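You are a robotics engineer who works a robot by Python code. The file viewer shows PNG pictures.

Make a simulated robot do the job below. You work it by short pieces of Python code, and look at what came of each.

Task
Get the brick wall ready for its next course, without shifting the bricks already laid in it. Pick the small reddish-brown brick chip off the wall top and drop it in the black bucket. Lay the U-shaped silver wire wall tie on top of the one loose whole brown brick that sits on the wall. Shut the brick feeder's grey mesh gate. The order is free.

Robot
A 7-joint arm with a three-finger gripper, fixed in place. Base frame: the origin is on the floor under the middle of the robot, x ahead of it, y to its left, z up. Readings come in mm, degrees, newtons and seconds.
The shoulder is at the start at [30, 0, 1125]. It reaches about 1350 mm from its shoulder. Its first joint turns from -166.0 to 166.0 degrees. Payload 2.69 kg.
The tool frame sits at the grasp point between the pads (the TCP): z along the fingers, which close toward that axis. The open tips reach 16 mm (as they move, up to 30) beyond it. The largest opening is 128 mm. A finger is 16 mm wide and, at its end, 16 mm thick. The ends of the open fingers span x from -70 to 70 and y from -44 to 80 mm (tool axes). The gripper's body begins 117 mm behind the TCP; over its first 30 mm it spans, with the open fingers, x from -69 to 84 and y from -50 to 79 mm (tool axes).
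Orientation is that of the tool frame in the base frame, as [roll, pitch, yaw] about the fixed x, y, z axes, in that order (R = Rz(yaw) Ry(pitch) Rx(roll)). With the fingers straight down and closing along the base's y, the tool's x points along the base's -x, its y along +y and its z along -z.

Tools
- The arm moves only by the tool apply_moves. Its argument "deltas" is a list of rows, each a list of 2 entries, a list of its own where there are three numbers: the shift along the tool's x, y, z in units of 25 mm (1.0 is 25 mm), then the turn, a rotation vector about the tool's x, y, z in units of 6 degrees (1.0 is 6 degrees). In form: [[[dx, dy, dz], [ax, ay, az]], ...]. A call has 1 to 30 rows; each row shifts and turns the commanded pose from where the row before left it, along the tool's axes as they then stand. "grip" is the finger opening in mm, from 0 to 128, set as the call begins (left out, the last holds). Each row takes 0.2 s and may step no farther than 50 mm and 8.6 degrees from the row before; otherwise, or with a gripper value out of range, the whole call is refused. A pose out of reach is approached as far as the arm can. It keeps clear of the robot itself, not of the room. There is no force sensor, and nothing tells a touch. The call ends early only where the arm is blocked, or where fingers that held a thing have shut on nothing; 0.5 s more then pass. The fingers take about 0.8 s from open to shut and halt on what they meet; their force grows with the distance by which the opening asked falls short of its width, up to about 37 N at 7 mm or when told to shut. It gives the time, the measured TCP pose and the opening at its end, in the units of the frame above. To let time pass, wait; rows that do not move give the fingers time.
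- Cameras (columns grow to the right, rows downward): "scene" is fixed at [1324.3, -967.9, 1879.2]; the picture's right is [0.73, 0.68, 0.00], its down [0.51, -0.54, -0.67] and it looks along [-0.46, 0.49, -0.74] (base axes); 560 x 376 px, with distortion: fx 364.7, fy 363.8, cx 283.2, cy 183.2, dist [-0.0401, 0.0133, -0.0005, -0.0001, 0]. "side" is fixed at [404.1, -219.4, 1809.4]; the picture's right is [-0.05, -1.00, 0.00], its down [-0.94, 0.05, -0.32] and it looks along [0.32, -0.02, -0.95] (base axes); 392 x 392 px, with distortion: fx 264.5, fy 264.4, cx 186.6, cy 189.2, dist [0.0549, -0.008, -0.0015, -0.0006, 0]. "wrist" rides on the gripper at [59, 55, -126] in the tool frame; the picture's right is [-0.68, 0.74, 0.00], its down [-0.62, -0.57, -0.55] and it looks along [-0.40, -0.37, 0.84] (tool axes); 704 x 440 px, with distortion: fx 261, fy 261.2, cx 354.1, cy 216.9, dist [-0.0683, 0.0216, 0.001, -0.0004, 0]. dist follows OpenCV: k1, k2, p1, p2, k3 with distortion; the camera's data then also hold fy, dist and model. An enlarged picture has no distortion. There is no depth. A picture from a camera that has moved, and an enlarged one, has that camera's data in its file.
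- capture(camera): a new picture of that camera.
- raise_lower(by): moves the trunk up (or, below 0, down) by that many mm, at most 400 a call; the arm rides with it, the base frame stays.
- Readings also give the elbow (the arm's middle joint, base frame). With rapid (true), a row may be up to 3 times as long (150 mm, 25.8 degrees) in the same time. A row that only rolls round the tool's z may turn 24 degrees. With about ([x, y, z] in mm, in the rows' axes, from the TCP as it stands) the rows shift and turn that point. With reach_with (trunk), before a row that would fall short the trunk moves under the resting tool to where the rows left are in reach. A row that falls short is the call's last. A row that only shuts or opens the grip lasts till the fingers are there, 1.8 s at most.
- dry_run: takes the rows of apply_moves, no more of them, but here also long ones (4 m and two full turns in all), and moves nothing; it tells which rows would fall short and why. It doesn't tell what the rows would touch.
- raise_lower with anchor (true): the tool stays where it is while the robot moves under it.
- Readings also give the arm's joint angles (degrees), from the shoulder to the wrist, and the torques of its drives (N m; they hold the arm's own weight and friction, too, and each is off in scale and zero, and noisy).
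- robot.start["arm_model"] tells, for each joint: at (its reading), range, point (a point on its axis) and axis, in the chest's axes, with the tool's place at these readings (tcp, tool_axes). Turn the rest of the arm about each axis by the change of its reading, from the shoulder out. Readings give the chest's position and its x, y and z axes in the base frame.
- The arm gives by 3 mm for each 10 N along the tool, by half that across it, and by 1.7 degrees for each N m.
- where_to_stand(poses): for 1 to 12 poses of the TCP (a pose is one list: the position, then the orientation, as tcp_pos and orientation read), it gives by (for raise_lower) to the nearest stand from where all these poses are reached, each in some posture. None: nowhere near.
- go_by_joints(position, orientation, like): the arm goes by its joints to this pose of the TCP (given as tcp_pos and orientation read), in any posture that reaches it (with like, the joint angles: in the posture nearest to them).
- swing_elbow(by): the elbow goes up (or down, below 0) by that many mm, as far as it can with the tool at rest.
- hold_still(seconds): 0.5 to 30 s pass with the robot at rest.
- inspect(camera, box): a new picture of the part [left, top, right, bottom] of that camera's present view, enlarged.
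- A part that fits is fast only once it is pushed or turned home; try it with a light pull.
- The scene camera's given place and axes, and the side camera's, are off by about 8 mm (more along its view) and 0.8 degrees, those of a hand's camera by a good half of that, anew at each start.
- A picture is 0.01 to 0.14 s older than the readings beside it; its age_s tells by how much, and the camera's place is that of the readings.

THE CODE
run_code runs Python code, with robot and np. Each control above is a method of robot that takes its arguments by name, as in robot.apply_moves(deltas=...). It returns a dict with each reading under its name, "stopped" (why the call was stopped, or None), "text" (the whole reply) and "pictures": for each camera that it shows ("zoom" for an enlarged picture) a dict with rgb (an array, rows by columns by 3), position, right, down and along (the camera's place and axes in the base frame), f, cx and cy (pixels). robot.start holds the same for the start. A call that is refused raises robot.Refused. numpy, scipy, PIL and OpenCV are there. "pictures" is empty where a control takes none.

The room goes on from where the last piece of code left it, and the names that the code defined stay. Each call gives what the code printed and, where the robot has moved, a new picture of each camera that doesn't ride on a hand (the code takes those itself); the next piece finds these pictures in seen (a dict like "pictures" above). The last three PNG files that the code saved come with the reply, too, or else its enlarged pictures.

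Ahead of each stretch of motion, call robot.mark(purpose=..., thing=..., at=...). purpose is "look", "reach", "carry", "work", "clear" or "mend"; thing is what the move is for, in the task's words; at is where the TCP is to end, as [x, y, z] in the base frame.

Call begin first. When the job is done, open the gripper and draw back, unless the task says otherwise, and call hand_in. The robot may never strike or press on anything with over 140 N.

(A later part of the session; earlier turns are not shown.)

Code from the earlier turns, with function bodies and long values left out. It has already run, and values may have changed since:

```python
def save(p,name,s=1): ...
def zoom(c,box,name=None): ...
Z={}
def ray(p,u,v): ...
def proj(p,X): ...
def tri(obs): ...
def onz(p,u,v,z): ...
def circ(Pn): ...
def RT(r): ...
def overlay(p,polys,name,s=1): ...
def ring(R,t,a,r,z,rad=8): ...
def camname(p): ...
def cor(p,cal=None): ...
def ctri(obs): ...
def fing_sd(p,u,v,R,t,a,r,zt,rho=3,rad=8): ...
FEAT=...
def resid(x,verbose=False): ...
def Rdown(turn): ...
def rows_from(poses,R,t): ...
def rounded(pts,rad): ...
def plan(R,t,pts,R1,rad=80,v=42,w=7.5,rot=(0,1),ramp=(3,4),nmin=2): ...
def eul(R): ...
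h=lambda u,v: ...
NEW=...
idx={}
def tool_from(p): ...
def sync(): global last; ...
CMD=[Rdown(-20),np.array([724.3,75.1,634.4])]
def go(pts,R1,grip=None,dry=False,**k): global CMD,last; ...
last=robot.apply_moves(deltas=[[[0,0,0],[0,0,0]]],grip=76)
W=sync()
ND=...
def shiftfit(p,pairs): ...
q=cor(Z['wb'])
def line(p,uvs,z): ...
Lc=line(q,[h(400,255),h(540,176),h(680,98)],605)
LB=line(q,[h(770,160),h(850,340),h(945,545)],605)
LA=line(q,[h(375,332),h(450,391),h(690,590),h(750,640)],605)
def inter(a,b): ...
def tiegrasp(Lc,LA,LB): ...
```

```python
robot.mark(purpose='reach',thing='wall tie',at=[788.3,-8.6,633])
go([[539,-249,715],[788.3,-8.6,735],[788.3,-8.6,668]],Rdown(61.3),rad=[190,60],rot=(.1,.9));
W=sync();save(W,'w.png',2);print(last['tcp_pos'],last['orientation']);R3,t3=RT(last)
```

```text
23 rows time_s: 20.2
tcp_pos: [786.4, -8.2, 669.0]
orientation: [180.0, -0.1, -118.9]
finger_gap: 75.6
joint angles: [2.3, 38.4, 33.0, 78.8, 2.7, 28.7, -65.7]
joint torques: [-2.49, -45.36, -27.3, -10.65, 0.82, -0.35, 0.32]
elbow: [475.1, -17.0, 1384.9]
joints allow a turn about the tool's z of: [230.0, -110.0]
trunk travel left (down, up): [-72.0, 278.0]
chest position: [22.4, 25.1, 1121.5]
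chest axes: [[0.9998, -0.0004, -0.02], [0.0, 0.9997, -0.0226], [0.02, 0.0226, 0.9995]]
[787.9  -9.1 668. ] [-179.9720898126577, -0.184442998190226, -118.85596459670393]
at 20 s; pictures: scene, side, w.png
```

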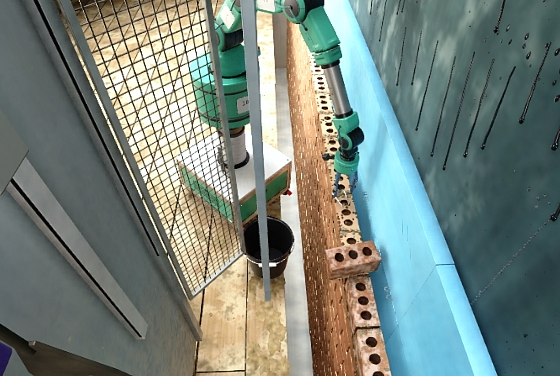

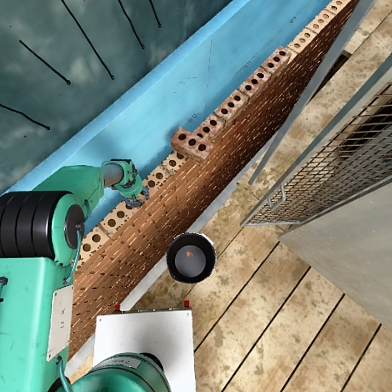

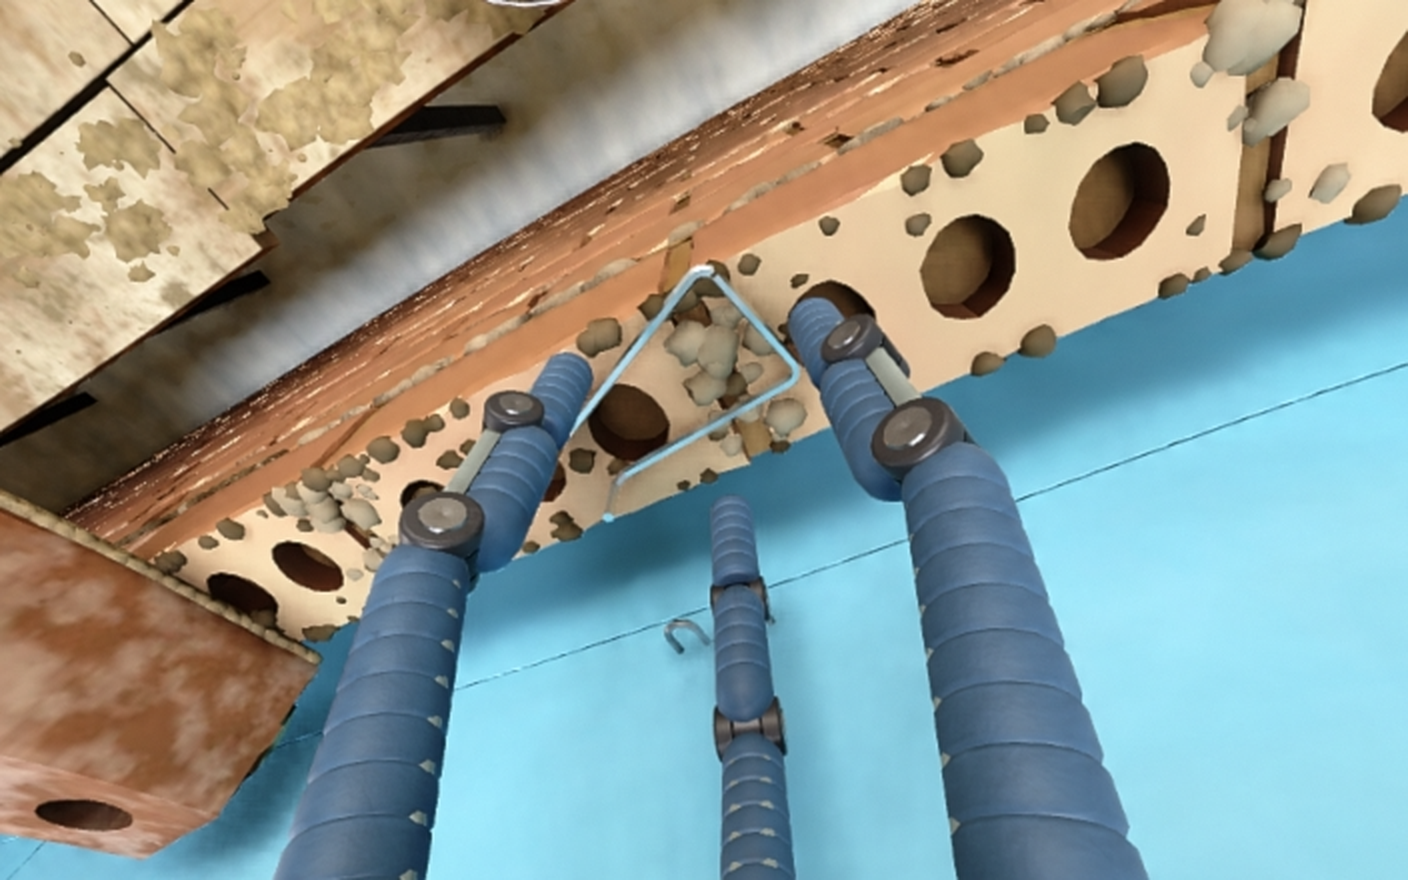

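```python
Z['wt']=zoom('wrist',[260,125,460,265]);Z['sct']=zoom('scene',[318,170,372,215])
cA=np.r_[inter(Lc,LA),605];cB=np.r_[inter(Lc,LB),605]
TI=[[839.5,-55.2,630.9],[839.5,-55.2,605],cA,cB,[855,-27.8,605],[855,-27.8,630.8]]
rings=[ring(R3,t3,a,45.8,25.5) for a in (90,210,330)]
tg=np.array([788.3,-8.6,633])
r2=[ring(R3,tg,a,38,28) for a in (90,210,330)]
overlay(cor(Z['wt']),rings+[TI]+r2,'z1.png',2)
overlay(cor(Z['sct']),rings+[TI]+r2,'z2.png',2)
Z['wh']=zoom('wrist',[430,40,610,200]);save(Z['wh'],'z3.png',2)
```

```text
at 20 s; pictures: z1.png, z2.png, z3.png
```

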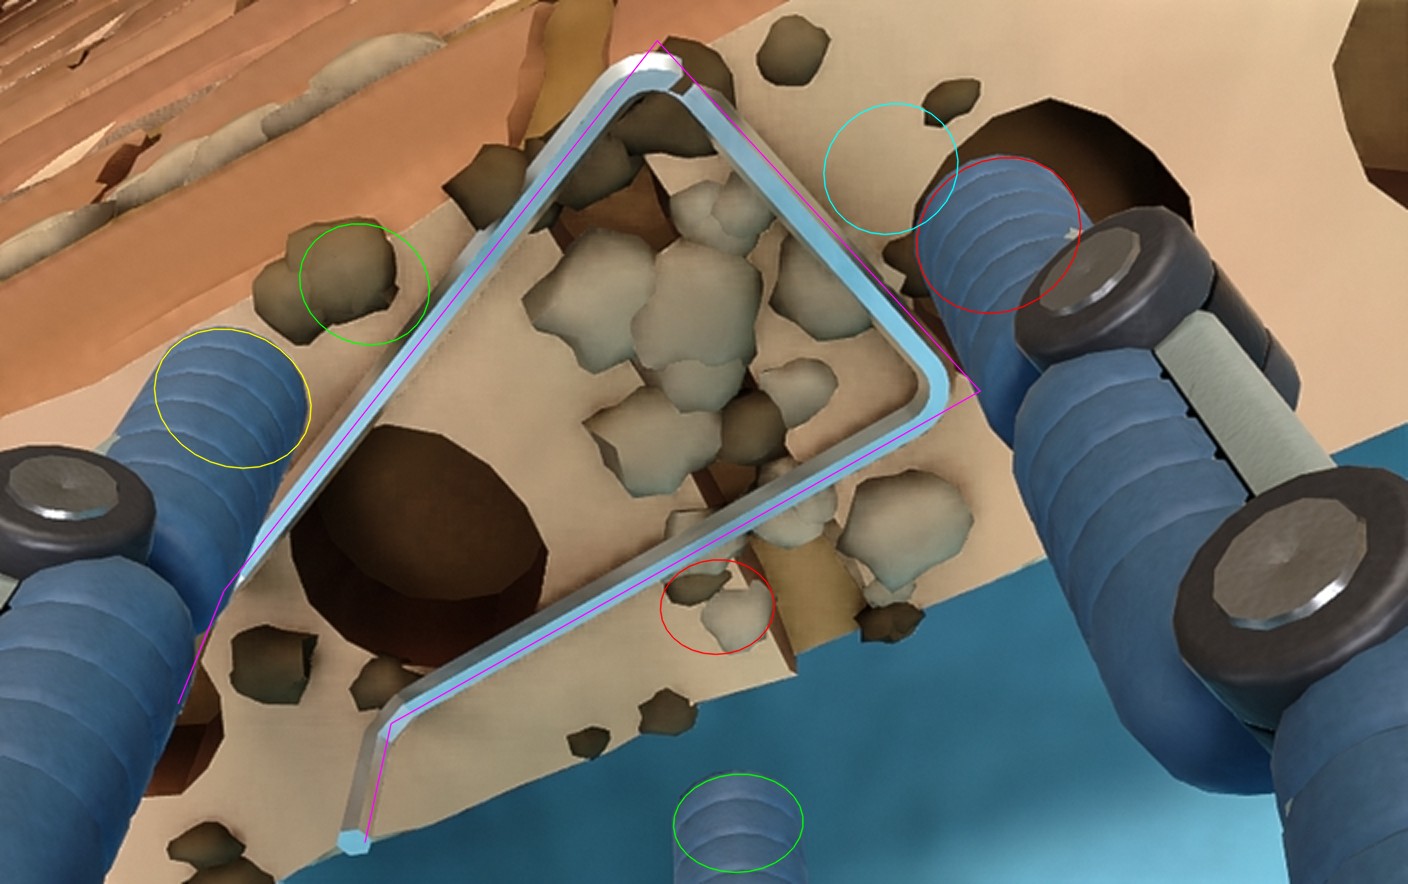

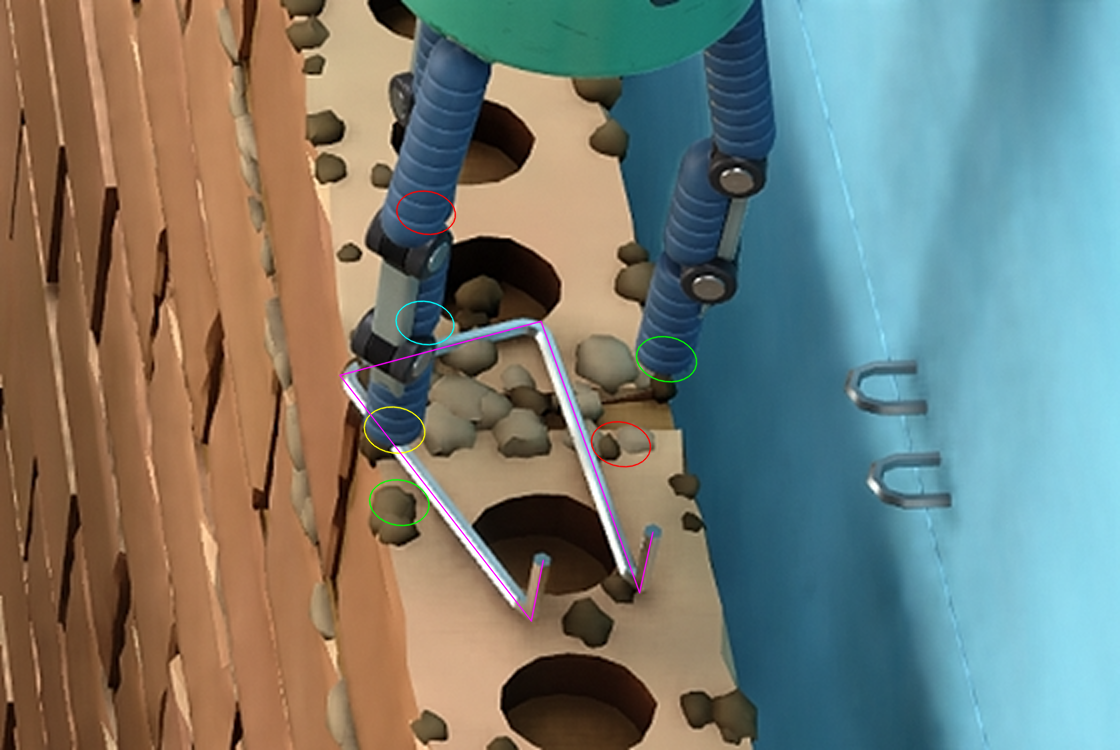

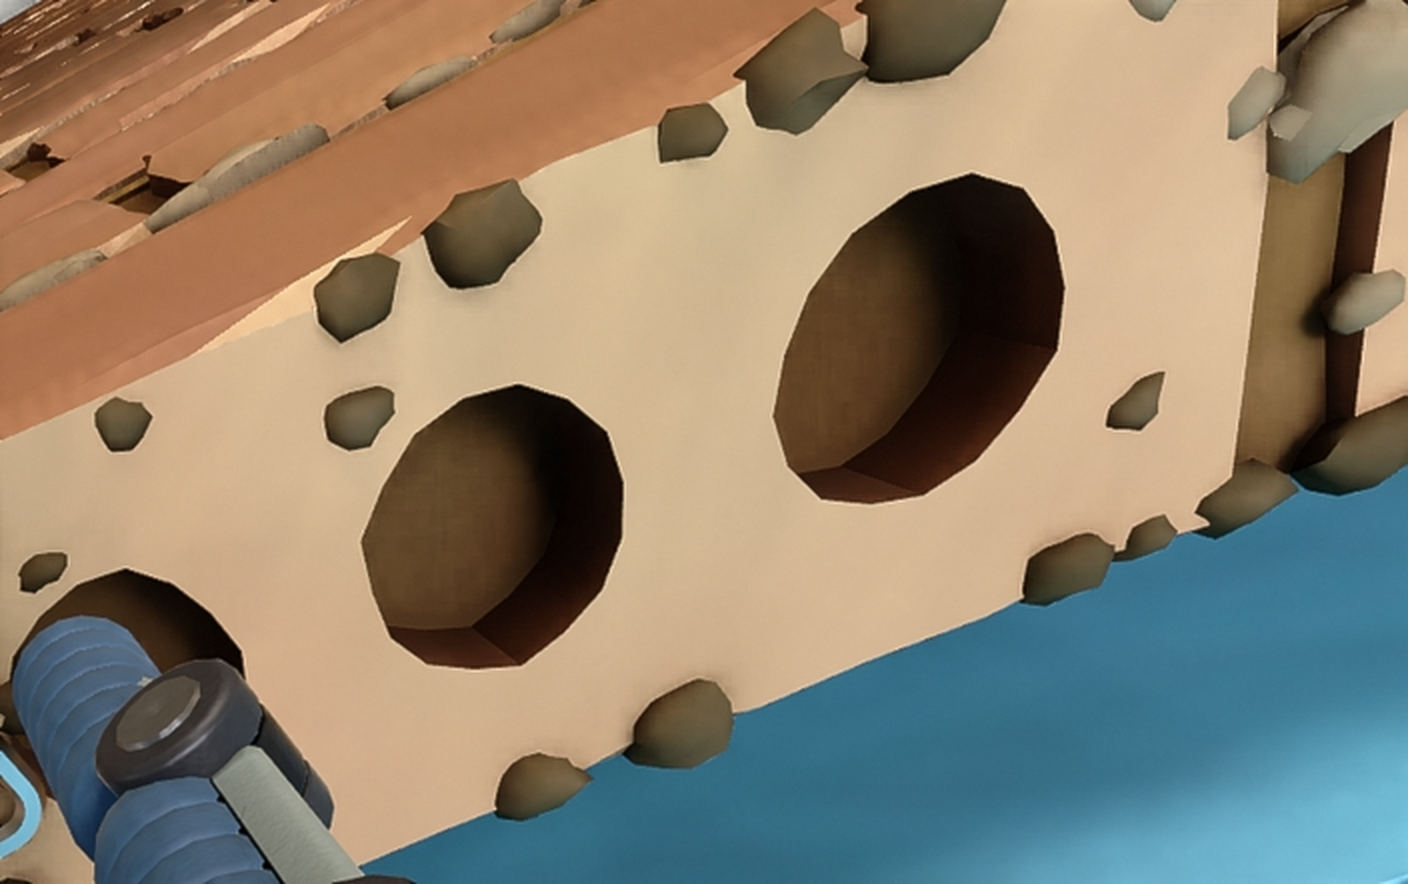

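```python
print('nick',ctri([(Z['wb'],*h(366,272)),(Z['wt'],*h(680,88))]))
print('pinB',ctri([(Z['wb'],*h(1009,720)),(Z['wt'],*h(353,842))]),ctri([(Z['sct'],*h(652,531)),(Z['wt'],*h(353,842))]))
print('cornerB',ctri([(Z['wb'],*h(722,93)),(Z['wt'],*h(935,386))]),ctri([(Z['sct'],*h(537,327)),(Z['wt'],*h(935,386))]))
print('cornerA',ctri([(Z['wb'],*h(352,295)),(Z['wt'],*h(652,72))]),ctri([(Z['sct'],*h(349,378)),(Z['wt'],*h(652,72))]))
print('brick corner',ctri([(Z['sct'],*h(680,430)),(Z['wt'],*h(797,674))]))
q=cor(Z['wt'])
for z in (604,605,606):
    l=(line(q,[h(720,130),h(810,233),h(905,340)],z),line(q,[h(590,115),h(430,325),h(270,532)],z),line(q,[h(900,425),h(660,556),h(430,685)],z))
    print(z,tiegrasp(*l),np.linalg.norm(inter(l[0],l[1])-inter(l[0],l[2])))
```

```text
nick (array([753.2, -17.3, 603.7]), [0.8, 0.8])
pinB (array([856.7, -29.2, 629. ]), [0.3, 0.3]) (array([855. , -28.9, 631.7]), [0.5, 0.5])
cornerB (array([780.6,  27.2, 602. ]), [0.1, 0.1]) (array([779.5,  26.7, 606.9]), [1.2, 1.2])
cornerA (array([752.7, -21. , 604.4]), [0.4, 0.4]) (array([752.6, -21.2, 605.9]), [0.2, 0.2])
brick corner (array([829.2,  26.7, 603.5]), [0.4, 0.4])
604 (array([789.6, -10. ]), np.float64(59.004078013766886), np.float64(150.19650703483575)) 59.96760505693789
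605 (array([789.1, -10.1]), np.float64(58.7208102663993), np.float64(150.19650703483575)) 59.652083378009706
606 (array([788.7, -10.3]), np.float64(58.43754251903172), np.float64(150.1965070348359)) 59.336561699081464
at 20 s; pictures: none, as the robot has not moved
```

```python
robot.mark(purpose='reach',thing='wall tie',at=[789.5,-9.8,631.8])
go([[789.5,-9.8,631.8]],Rdown(60.6),v=16,ramp=(1.5,3));
W=sync();print(last['tcp_pos'],last['orientation']);R4,t4=RT(last)
Z['wt2']=zoom('wrist',[260,135,460,275]);save(Z['wt2'],'z1.png',2);Z['sct2']=zoom('scene',[318,170,372,215]);save(Z['sct2'],'z2.png',2)
```

```text
5 rows time_s: 21.6
tcp_pos: [787.7, -9.7, 632.0]
orientation: [-180.0, -0.2, -119.5]
finger_gap: 75.6
joint angles: [2.3, 41.8, 33.5, 76.6, 2.4, 27.2, -64.9]
joint torques: [-3.19, -45.67, -26.66, -10.05, 0.72, -0.31, 0.44]
elbow: [492.8, -17.0, 1354.2]
joints allow a turn about the tool's z of: [230.0, -110.0]
trunk travel left (down, up): [-72.0, 278.0]
chest position: [22.4, 25.2, 1121.5]
chest axes: [[0.9998, -0.0004, -0.02], [0.0, 0.9997, -0.0227], [0.02, 0.0227, 0.9995]]
[789.1  -8.8 630.8] [-179.9491959884925, -0.30201796065523734, -119.3835959932357]
at 22 s; pictures: scene, side, z1.png, z2.png
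```

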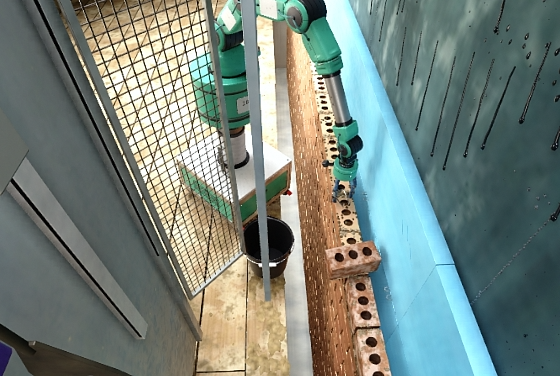

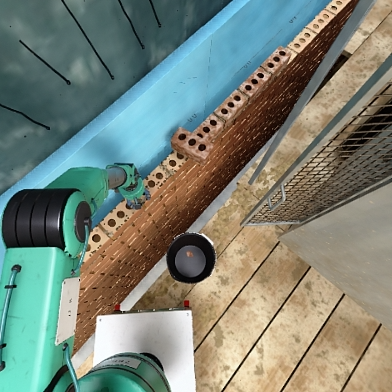

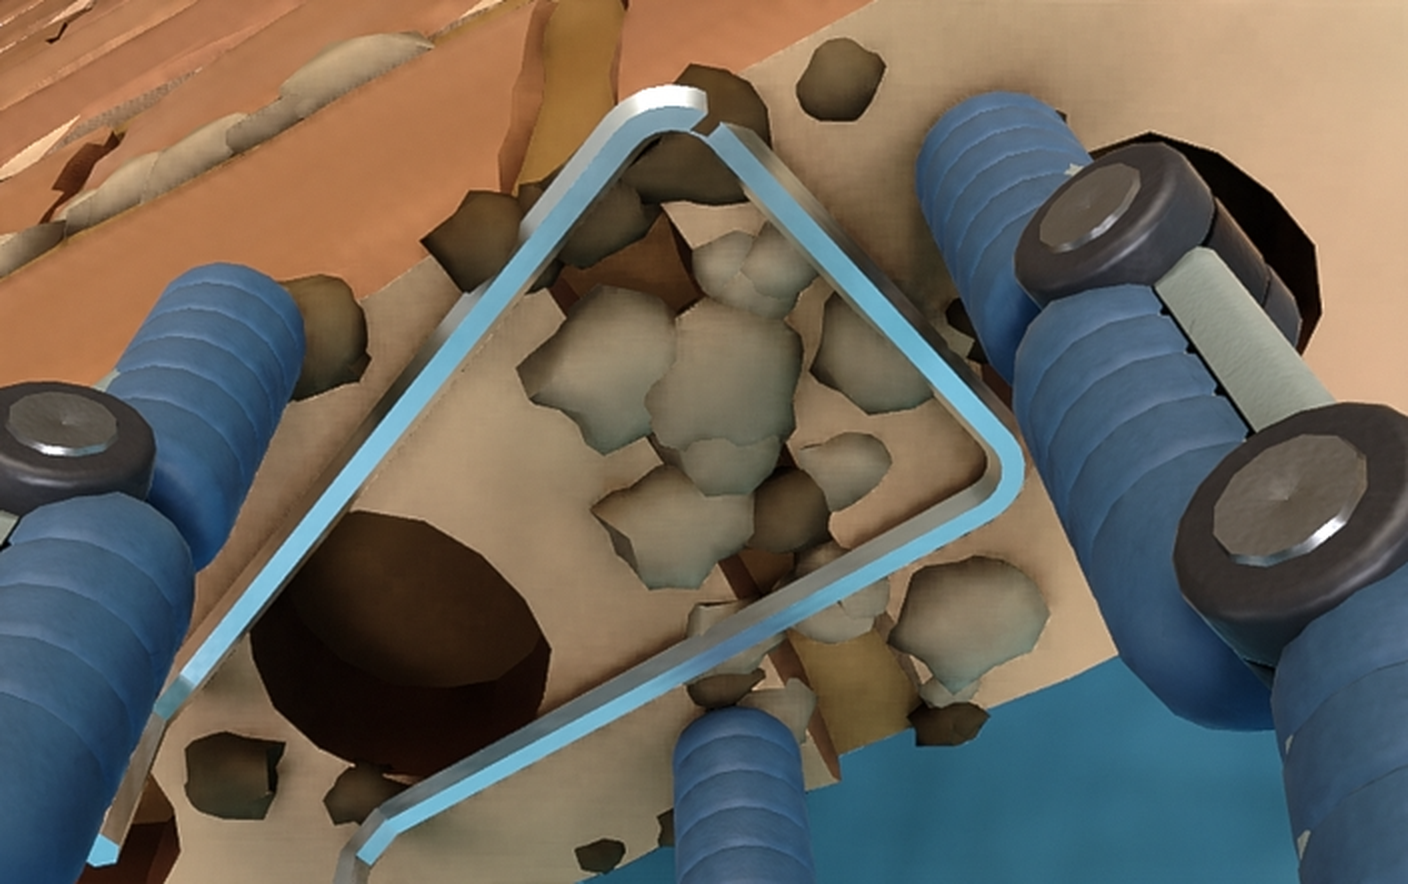

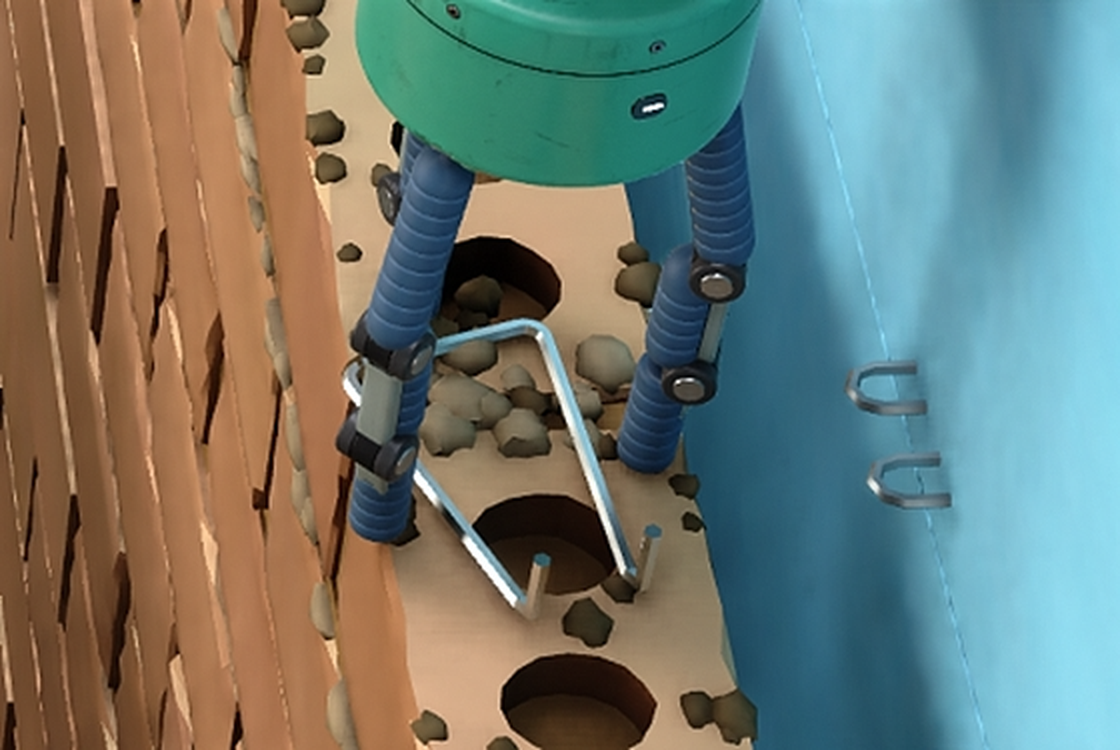

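```python
last=robot.apply_moves(deltas=[[[0,0,0],[0,0,0]]],grip=52);print(last['text'])
W=sync();print(last['tcp_pos'],last['orientation']);R5,t5=RT(last)
Z['wt3']=zoom('wrist',[260,135,460,275]);save(Z['wt3'],'z1.png',2);Z['sct3']=zoom('scene',[318,170,372,215]);save(Z['sct3'],'z2.png',2)
```

```text
time_s: 22.4
tcp_pos: [789.0, -9.9, 633.7]
orientation: [-179.9, 0.0, -119.7]
finger_gap: 58.2
joint angles: [2.3, 41.7, 33.5, 76.7, 2.8, 27.0, -65.2]
joint torques: [-3.01, -42.23, -25.09, -9.46, 0.82, -0.31, 0.36]
elbow: [491.4, -17.6, 1356.9]
joints allow a turn about the tool's z of: [230.0, -110.0]
trunk travel left (down, up): [-72.0, 278.0]
chest position: [22.0, 25.2, 1121.5]
chest axes: [[0.9998, -0.0004, -0.0196], [0.0, 0.9997, -0.0227], [0.0196, 0.0227, 0.9996]]
[788.7  -9.1 631.8] [-179.88397289370675, -0.1351703089159175, -119.3670363483492]
at 22 s; pictures: scene, side, z1.png, z2.png
```

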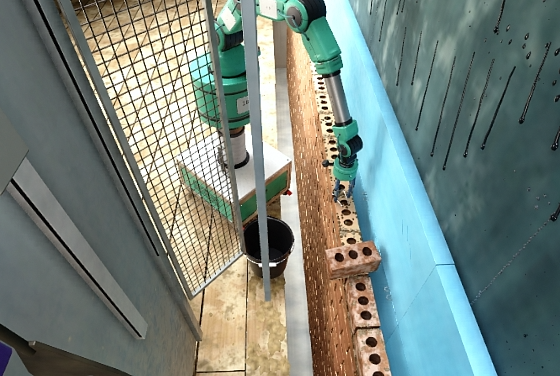

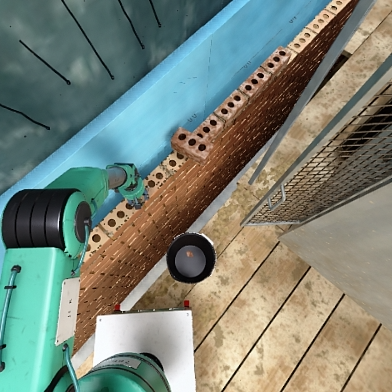

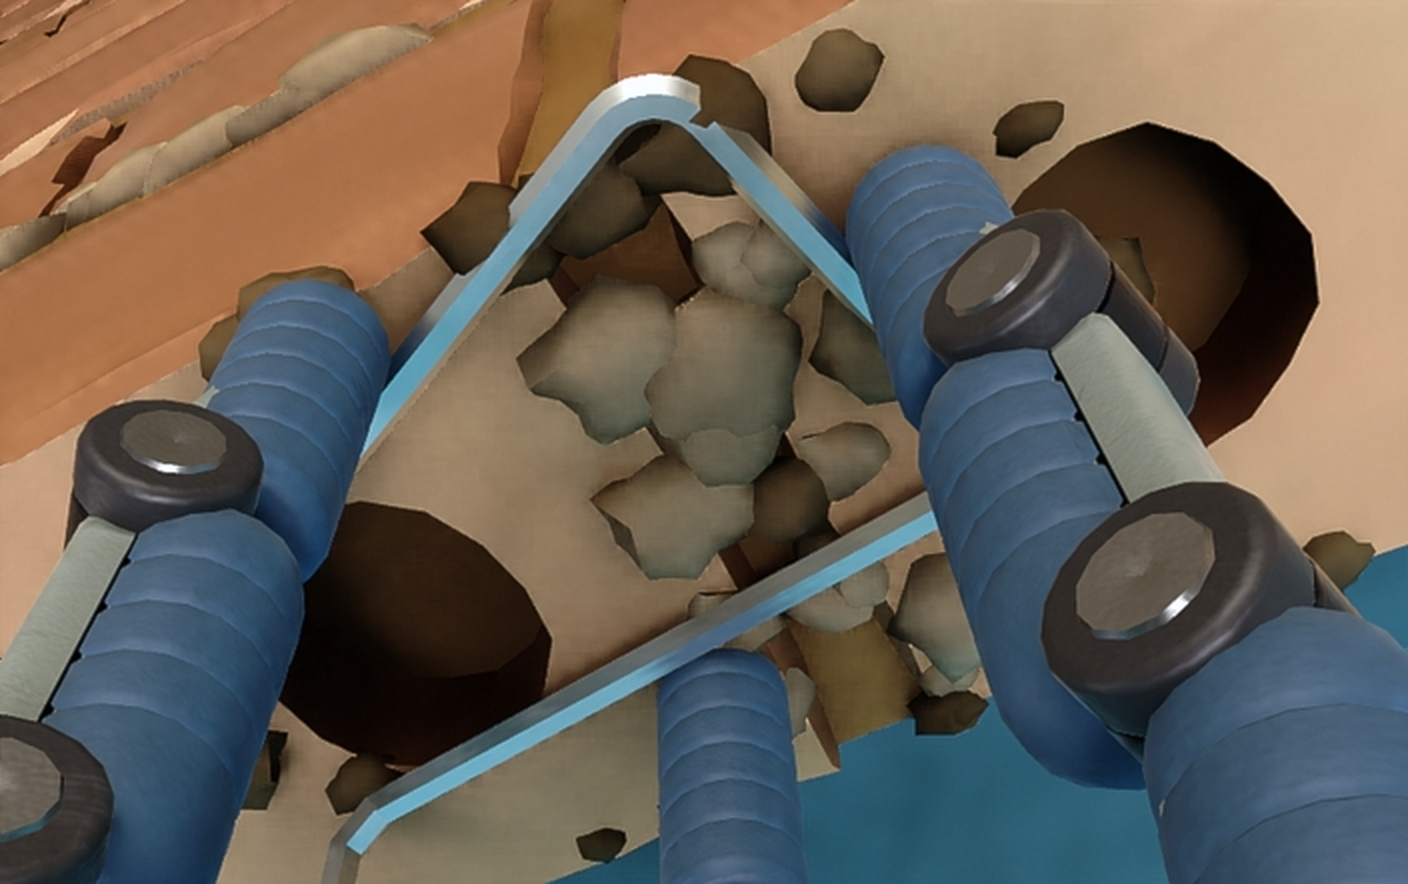

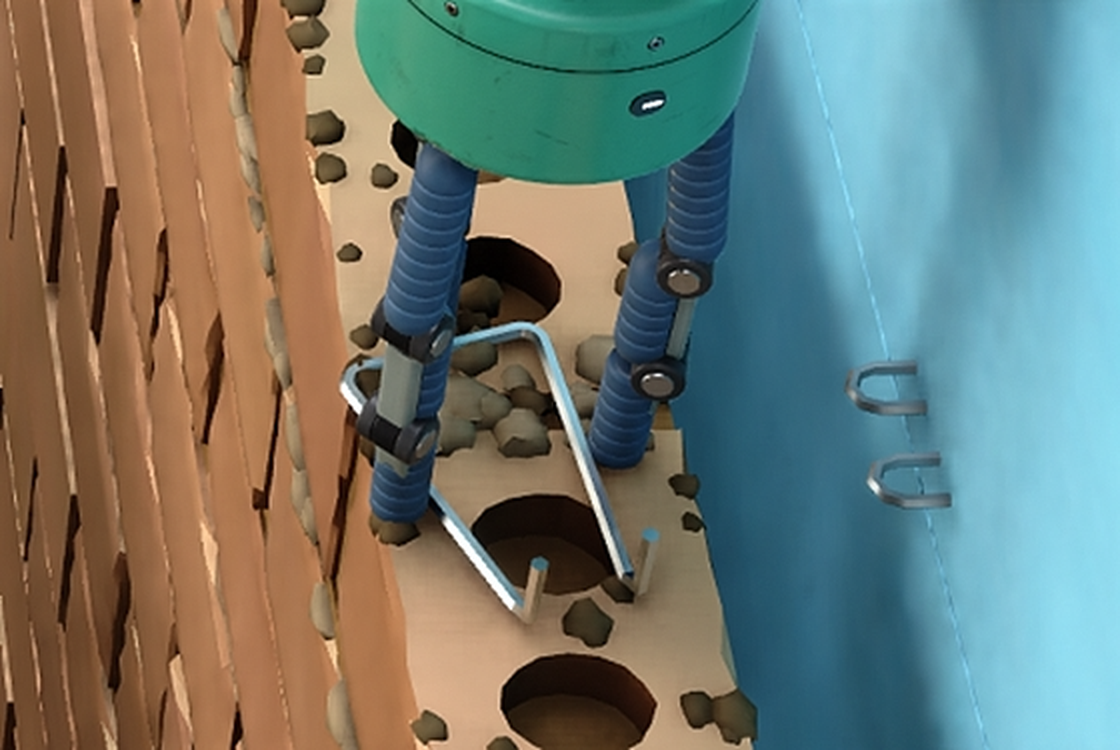

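```python
robot.mark(purpose='carry',thing='wall tie',at=[1043.7,-257.3,721.5])
go([[789.5,-9.8,665]],Rdown(60.6),v=16,ramp=(2,1.5));
W=sync();print(last['tcp_pos'],last['orientation'])
Z['wt4']=zoom('wrist',[260,135,460,275]);save(Z['wt4'],'z1.png',2);Z['sct4']=zoom('scene',[318,170,372,215]);save(Z['sct4'],'z2.png',2)
```

```text
4 rows time_s: 23.6
tcp_pos: [788.8, -9.9, 664.2]
orientation: [-179.8, -0.2, -119.6]
finger_gap: 58.0
joint angles: [2.3, 38.9, 33.1, 78.3, 2.3, 28.6, -64.7]
joint torques: [-3.16, -44.75, -27.71, -10.8, 0.89, -0.28, 0.34]
elbow: [478.4, -17.9, 1379.1]
joints allow a turn about the tool's z of: [230.0, -110.0]
trunk travel left (down, up): [-72.0, 278.0]
chest position: [22.3, 25.2, 1121.5]
chest axes: [[0.9998, -0.0004, -0.0199], [0.0, 0.9997, -0.0227], [0.0199, 0.0227, 0.9995]]
[789.1  -9.1 664.7] [-179.82872335133396, -0.2828536001177736, -119.49438524641472]
at 24 s; pictures: scene, side, z1.png, z2.png
```

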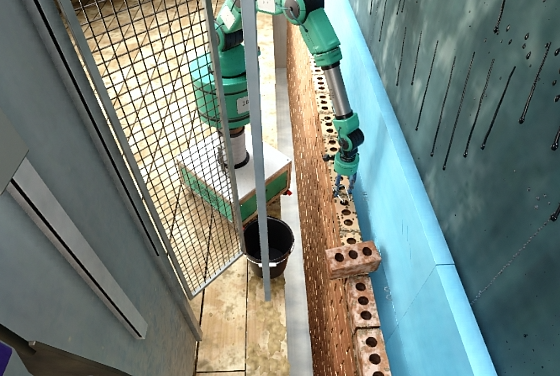

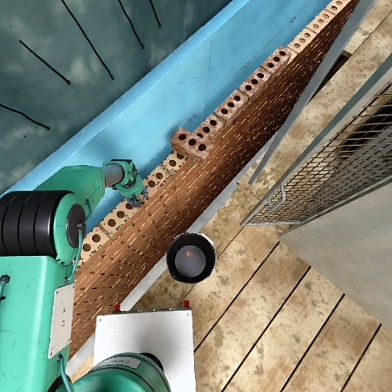

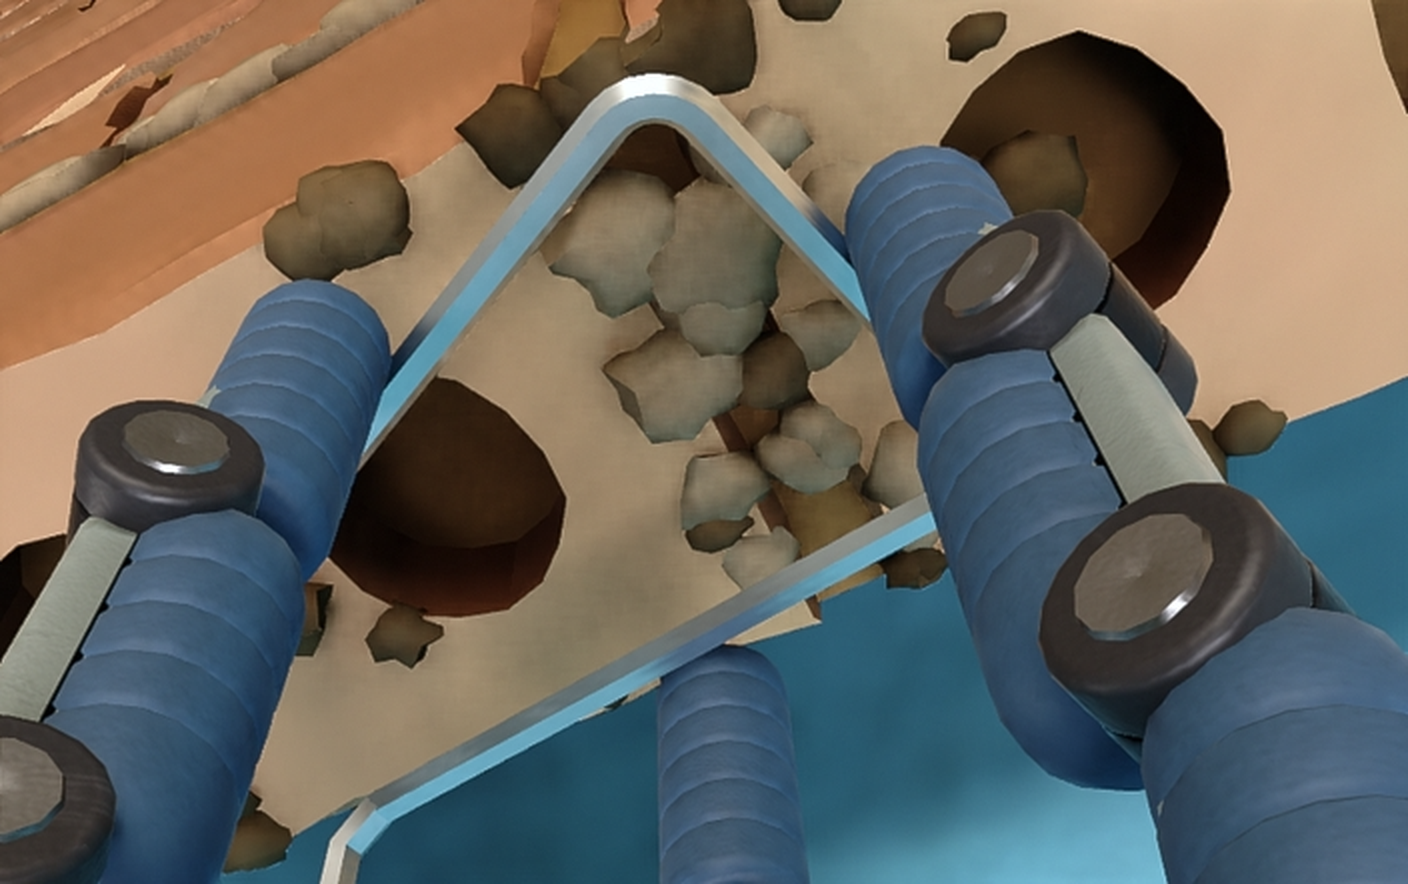

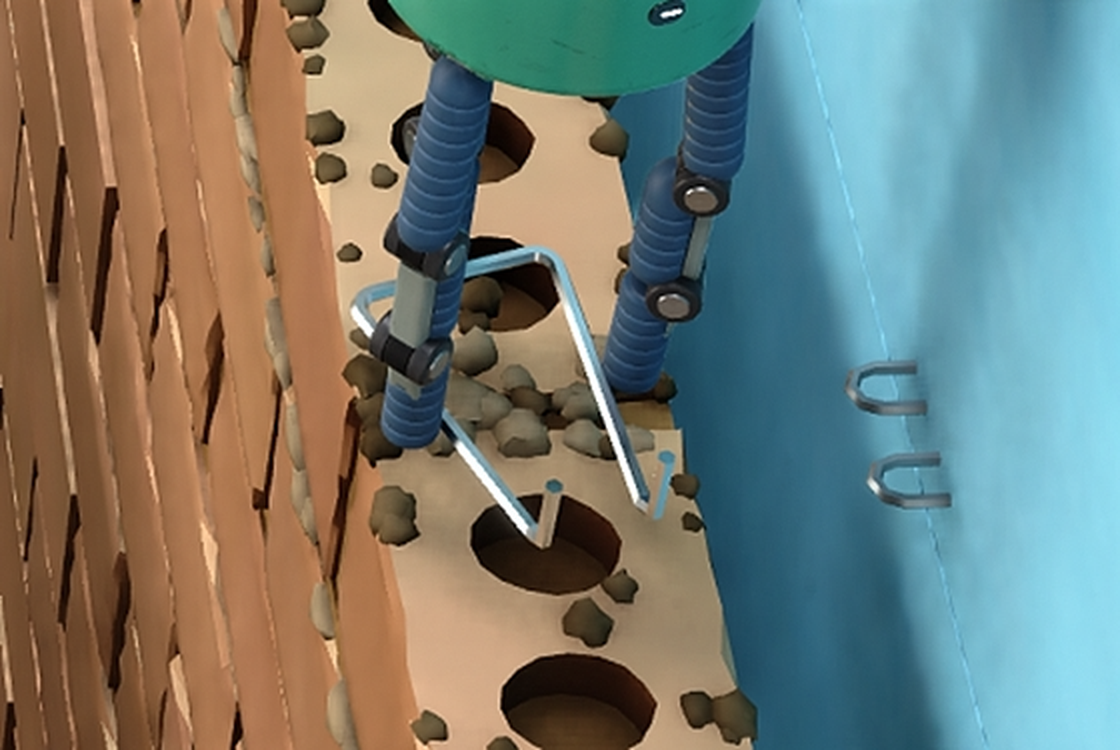

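```python
robot.mark(purpose='carry',thing='wall tie',at=[1043.7,-257.3,721.5])
go([[830,-55,772],[1043.7,-257.3,778],[1043.7,-257.3,738]],Rdown(-34.2),v=32,rad=[80,40],rot=(0,.97));
W=sync();print(last['tcp_pos'],last['orientation']);R6,t6=RT(last)
Z['wb1']=zoom('wrist',[200,90,500,310]);Z['scb1']=zoom('scene',[315,215,395,285])
BC=[ctri(FEAT[i])[0] for i in (11,12,13)];BC.append(BC[0]+BC[2]-BC[1]);BC.append(BC[0])
overlay(cor(Z['wb1']),[BC],'z1.png',2);overlay(cor(Z['scb1']),[BC]+[ring(R6,t6,a,37,27) for a in (90,210,330)],'z2.png',2);save(W,'w.png',2);W6=W
```

```text
20 rows time_s: 28.1
tcp_pos: [1041.8, -259.4, 739.2]
orientation: [-179.8, -0.1, 145.6]
finger_gap: 58.0
joint angles: [15.9, 75.2, 6.6, 31.3, 1.5, 66.4, 18.1]
joint torques: [-1.83, -60.75, -35.43, -18.02, 0.79, -0.33, 0.35]
elbow: [555.6, -146.7, 1192.2]
joints allow a turn about the tool's z of: [150.0, -190.0]
trunk travel left (down, up): [-72.0, 278.0]
chest position: [22.4, 26.1, 1127.2]
chest axes: [[0.9998, -0.0004, -0.02], [0.0, 0.9997, -0.0226], [0.02, 0.0226, 0.9995]]
[1041.2 -259.9  739.4] [-179.78287950342747, -0.27217962852972677, 145.6158001283271]
at 28 s; pictures: scene, side, z1.png, z2.png, w.png
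```

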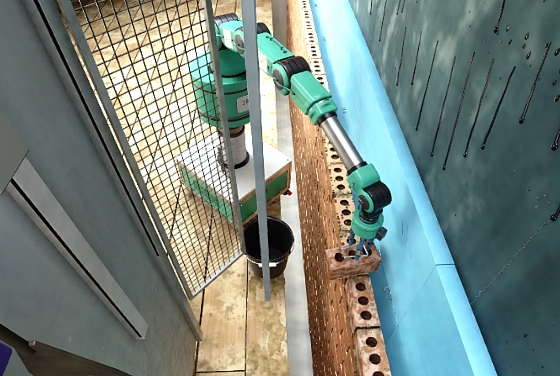

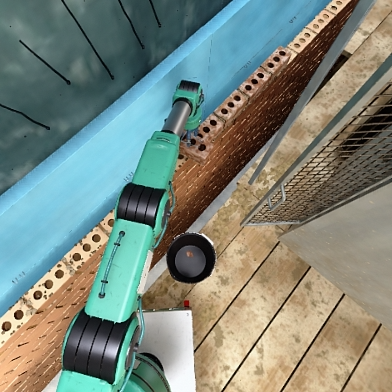

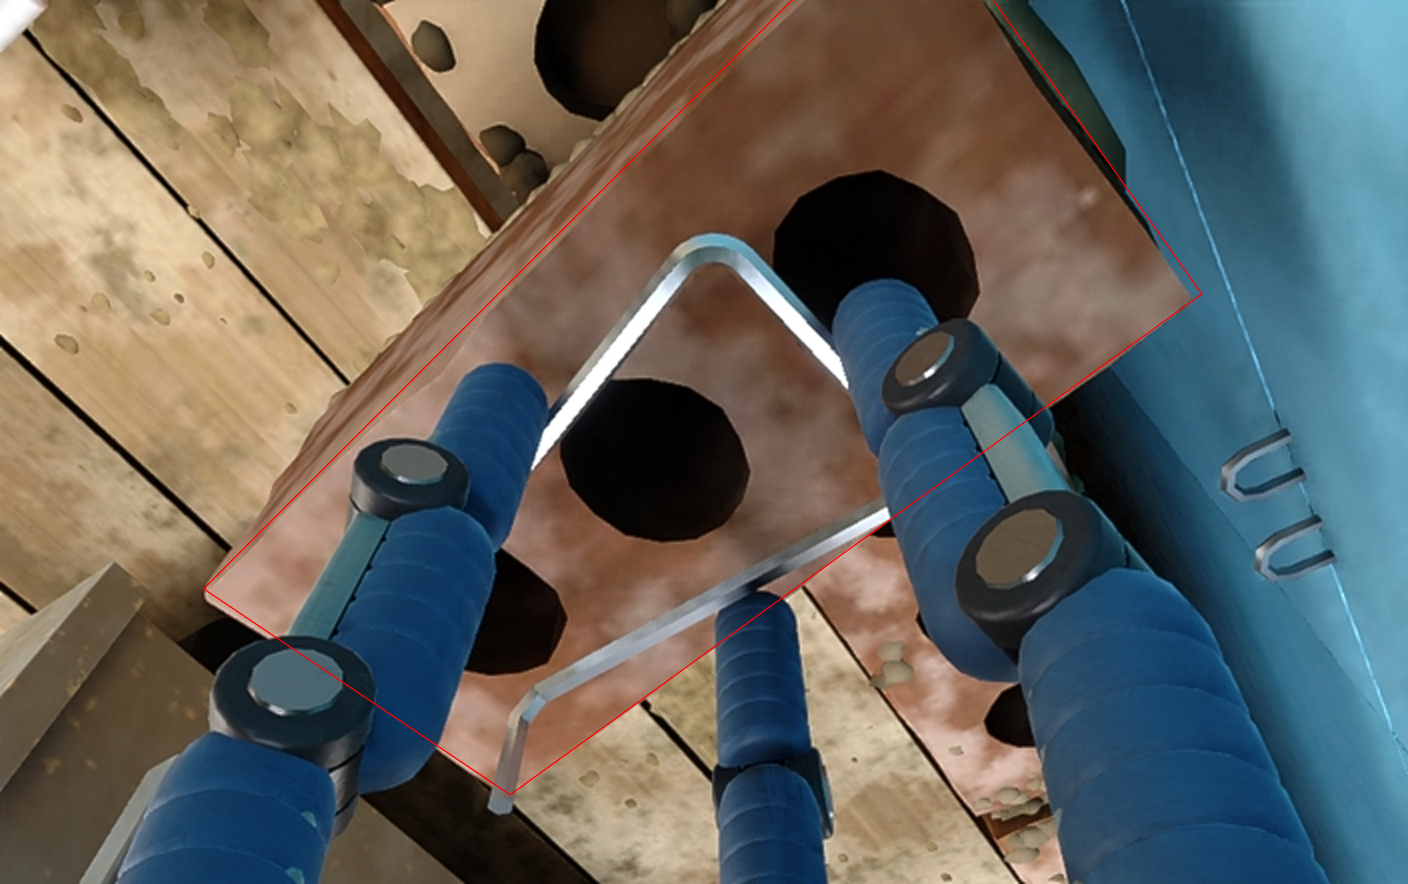

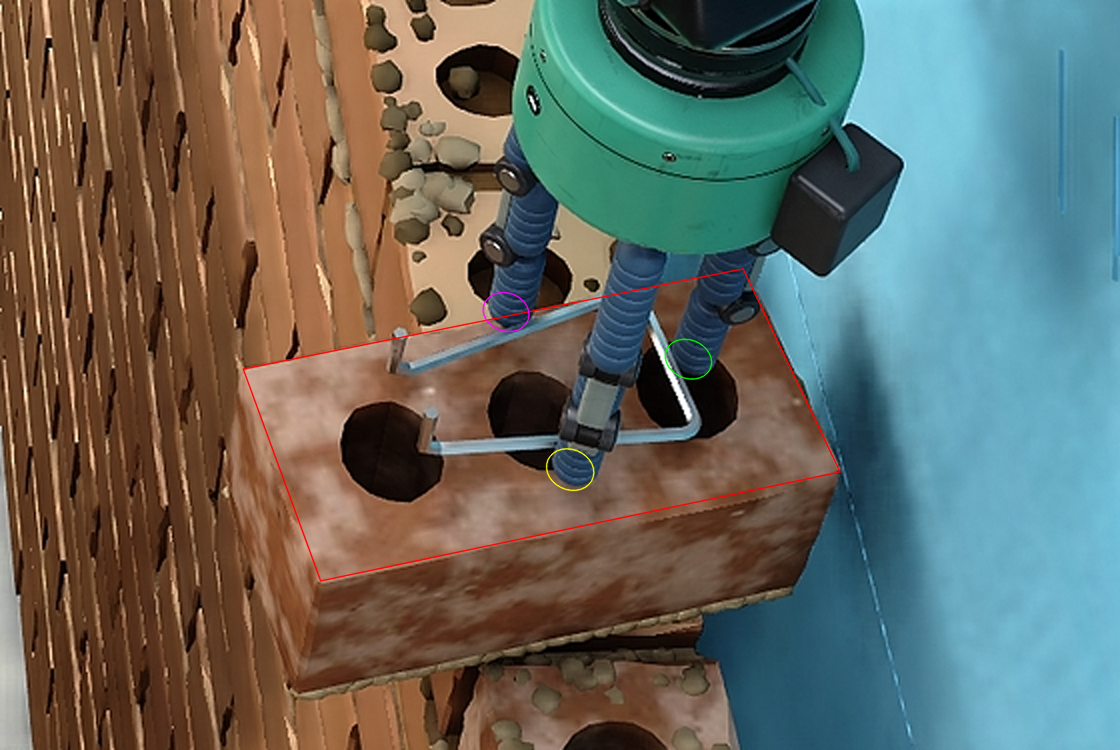

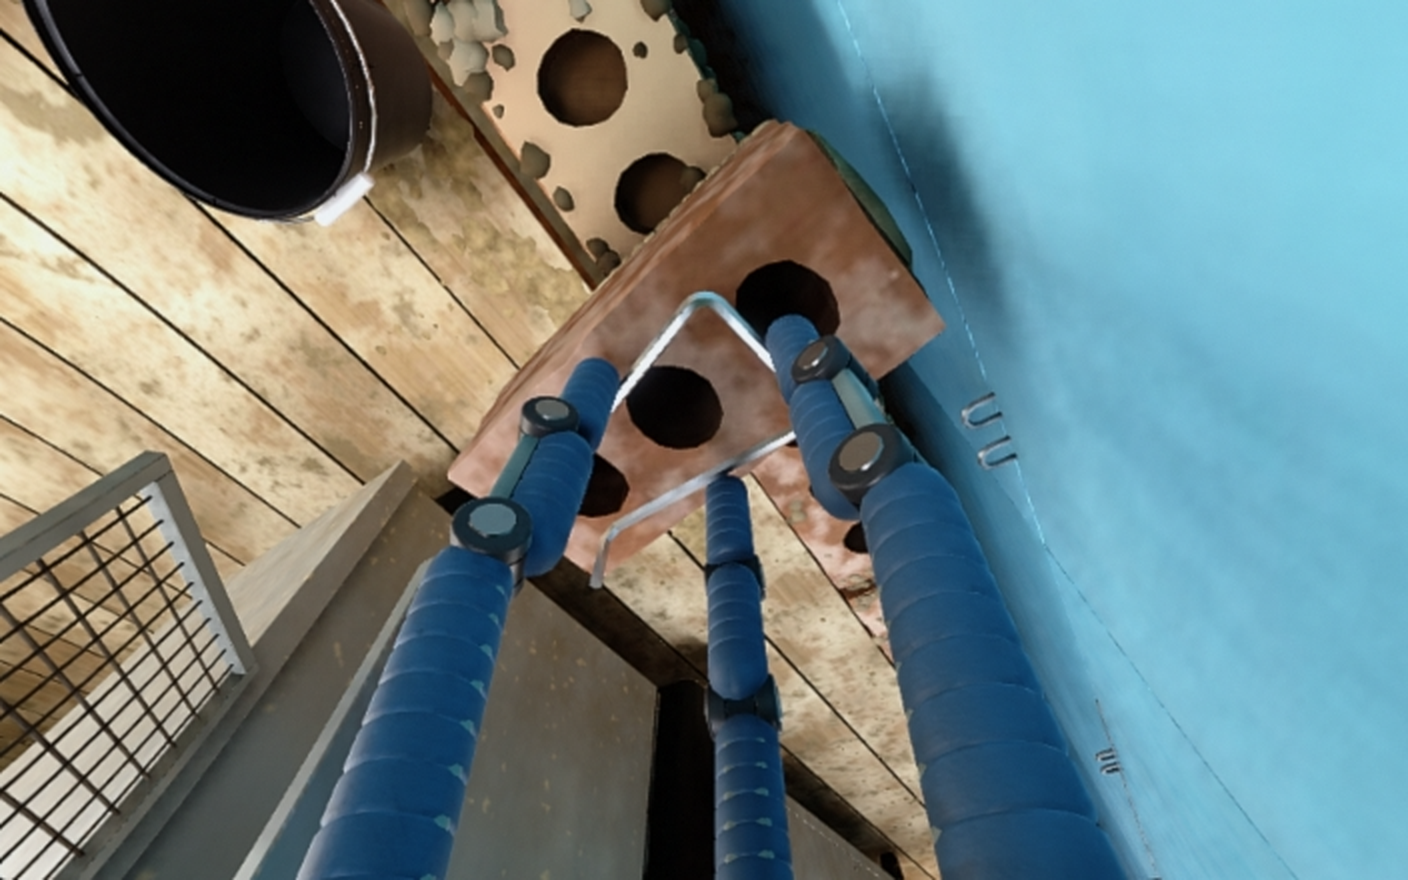

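```python
print(ctri([(Z['wb1'],*h(1196,297)),(Z['scb1'],*h(838,471))]),ctri([(Z['wb1'],*h(205,595)),(Z['scb1'],*h(244,369))]))
go([[1044.5,-256.5,720.6]],Rdown(-34.2),v=10,ramp=(1,2.5));
sync();print(last['tcp_pos'])
if last['tcp_pos'][2]<723.5:
    robot.mark(purpose='clear',thing='wall tie',at=[1044.5,-256.5,720.6])
    last=robot.apply_moves(deltas=[[[0,0,0],[0,0,0]]],grip=76);print(last['text'])
W7=sync()
Z['wb2']=zoom('wrist',[200,90,500,310]);Z['scb2']=zoom('scene',[315,215,395,285])
save(Z['wb2'],'z1.png',2);save(Z['scb2'],'z2.png',2)
Z['wg']=zoom('wrist',[0,210,260,440]);save(Z['wg'],'z3.png',2)
```

```text
(array([1120.8, -218.7,  691.3]), [0.2, 0.2]) (array([ 944.8, -327. ,  692.5]), [0.0, 0.0])
3 rows time_s: 29.1
tcp_pos: [1042.7, -258.5, 721.0]
orientation: [-179.8, -0.2, 145.6]
finger_gap: 58.0
joint angles: [15.7, 77.0, 6.3, 30.0, 1.5, 66.1, 18.1]
joint torques: [-2.14, -60.22, -35.82, -18.92, 0.78, -0.31, 0.41]
elbow: [556.0, -148.7, 1176.6]
joints allow a turn about the tool's z of: [150.0, -190.0]
trunk travel left (down, up): [-72.0, 278.0]
chest position: [22.4, 26.1, 1127.2]
chest axes: [[0.9998, -0.0004, -0.02], [0.0, 0.9997, -0.0226], [0.02, 0.0226, 0.9995]]
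[1042.3 -258.4  720.8]
time_s: 29.9
tcp_pos: [1044.3, -258.1, 720.7]
orientation: [-179.6, -0.2, 145.4]
finger_gap: 76.1
joint angles: [15.7, 77.4, 6.1, 29.7, 1.4, 66.4, 18.3]
joint torques: [-2.68, -60.9, -35.07, -18.44, 0.76, -0.32, 0.38]
elbow: [557.7, -148.5, 1172.3]
joints allow a turn about the tool's z of: [150.0, -190.0]
trunk travel left (down, up): [-72.0, 278.0]
chest position: [22.4, 26.1, 1127.2]
chest axes: [[0.9998, -0.0004, -0.02], [0.0, 0.9997, -0.0226], [0.02, 0.0226, 0.9995]]
at 30 s; pictures: scene, side, z1.png, z2.png, z3.png
```

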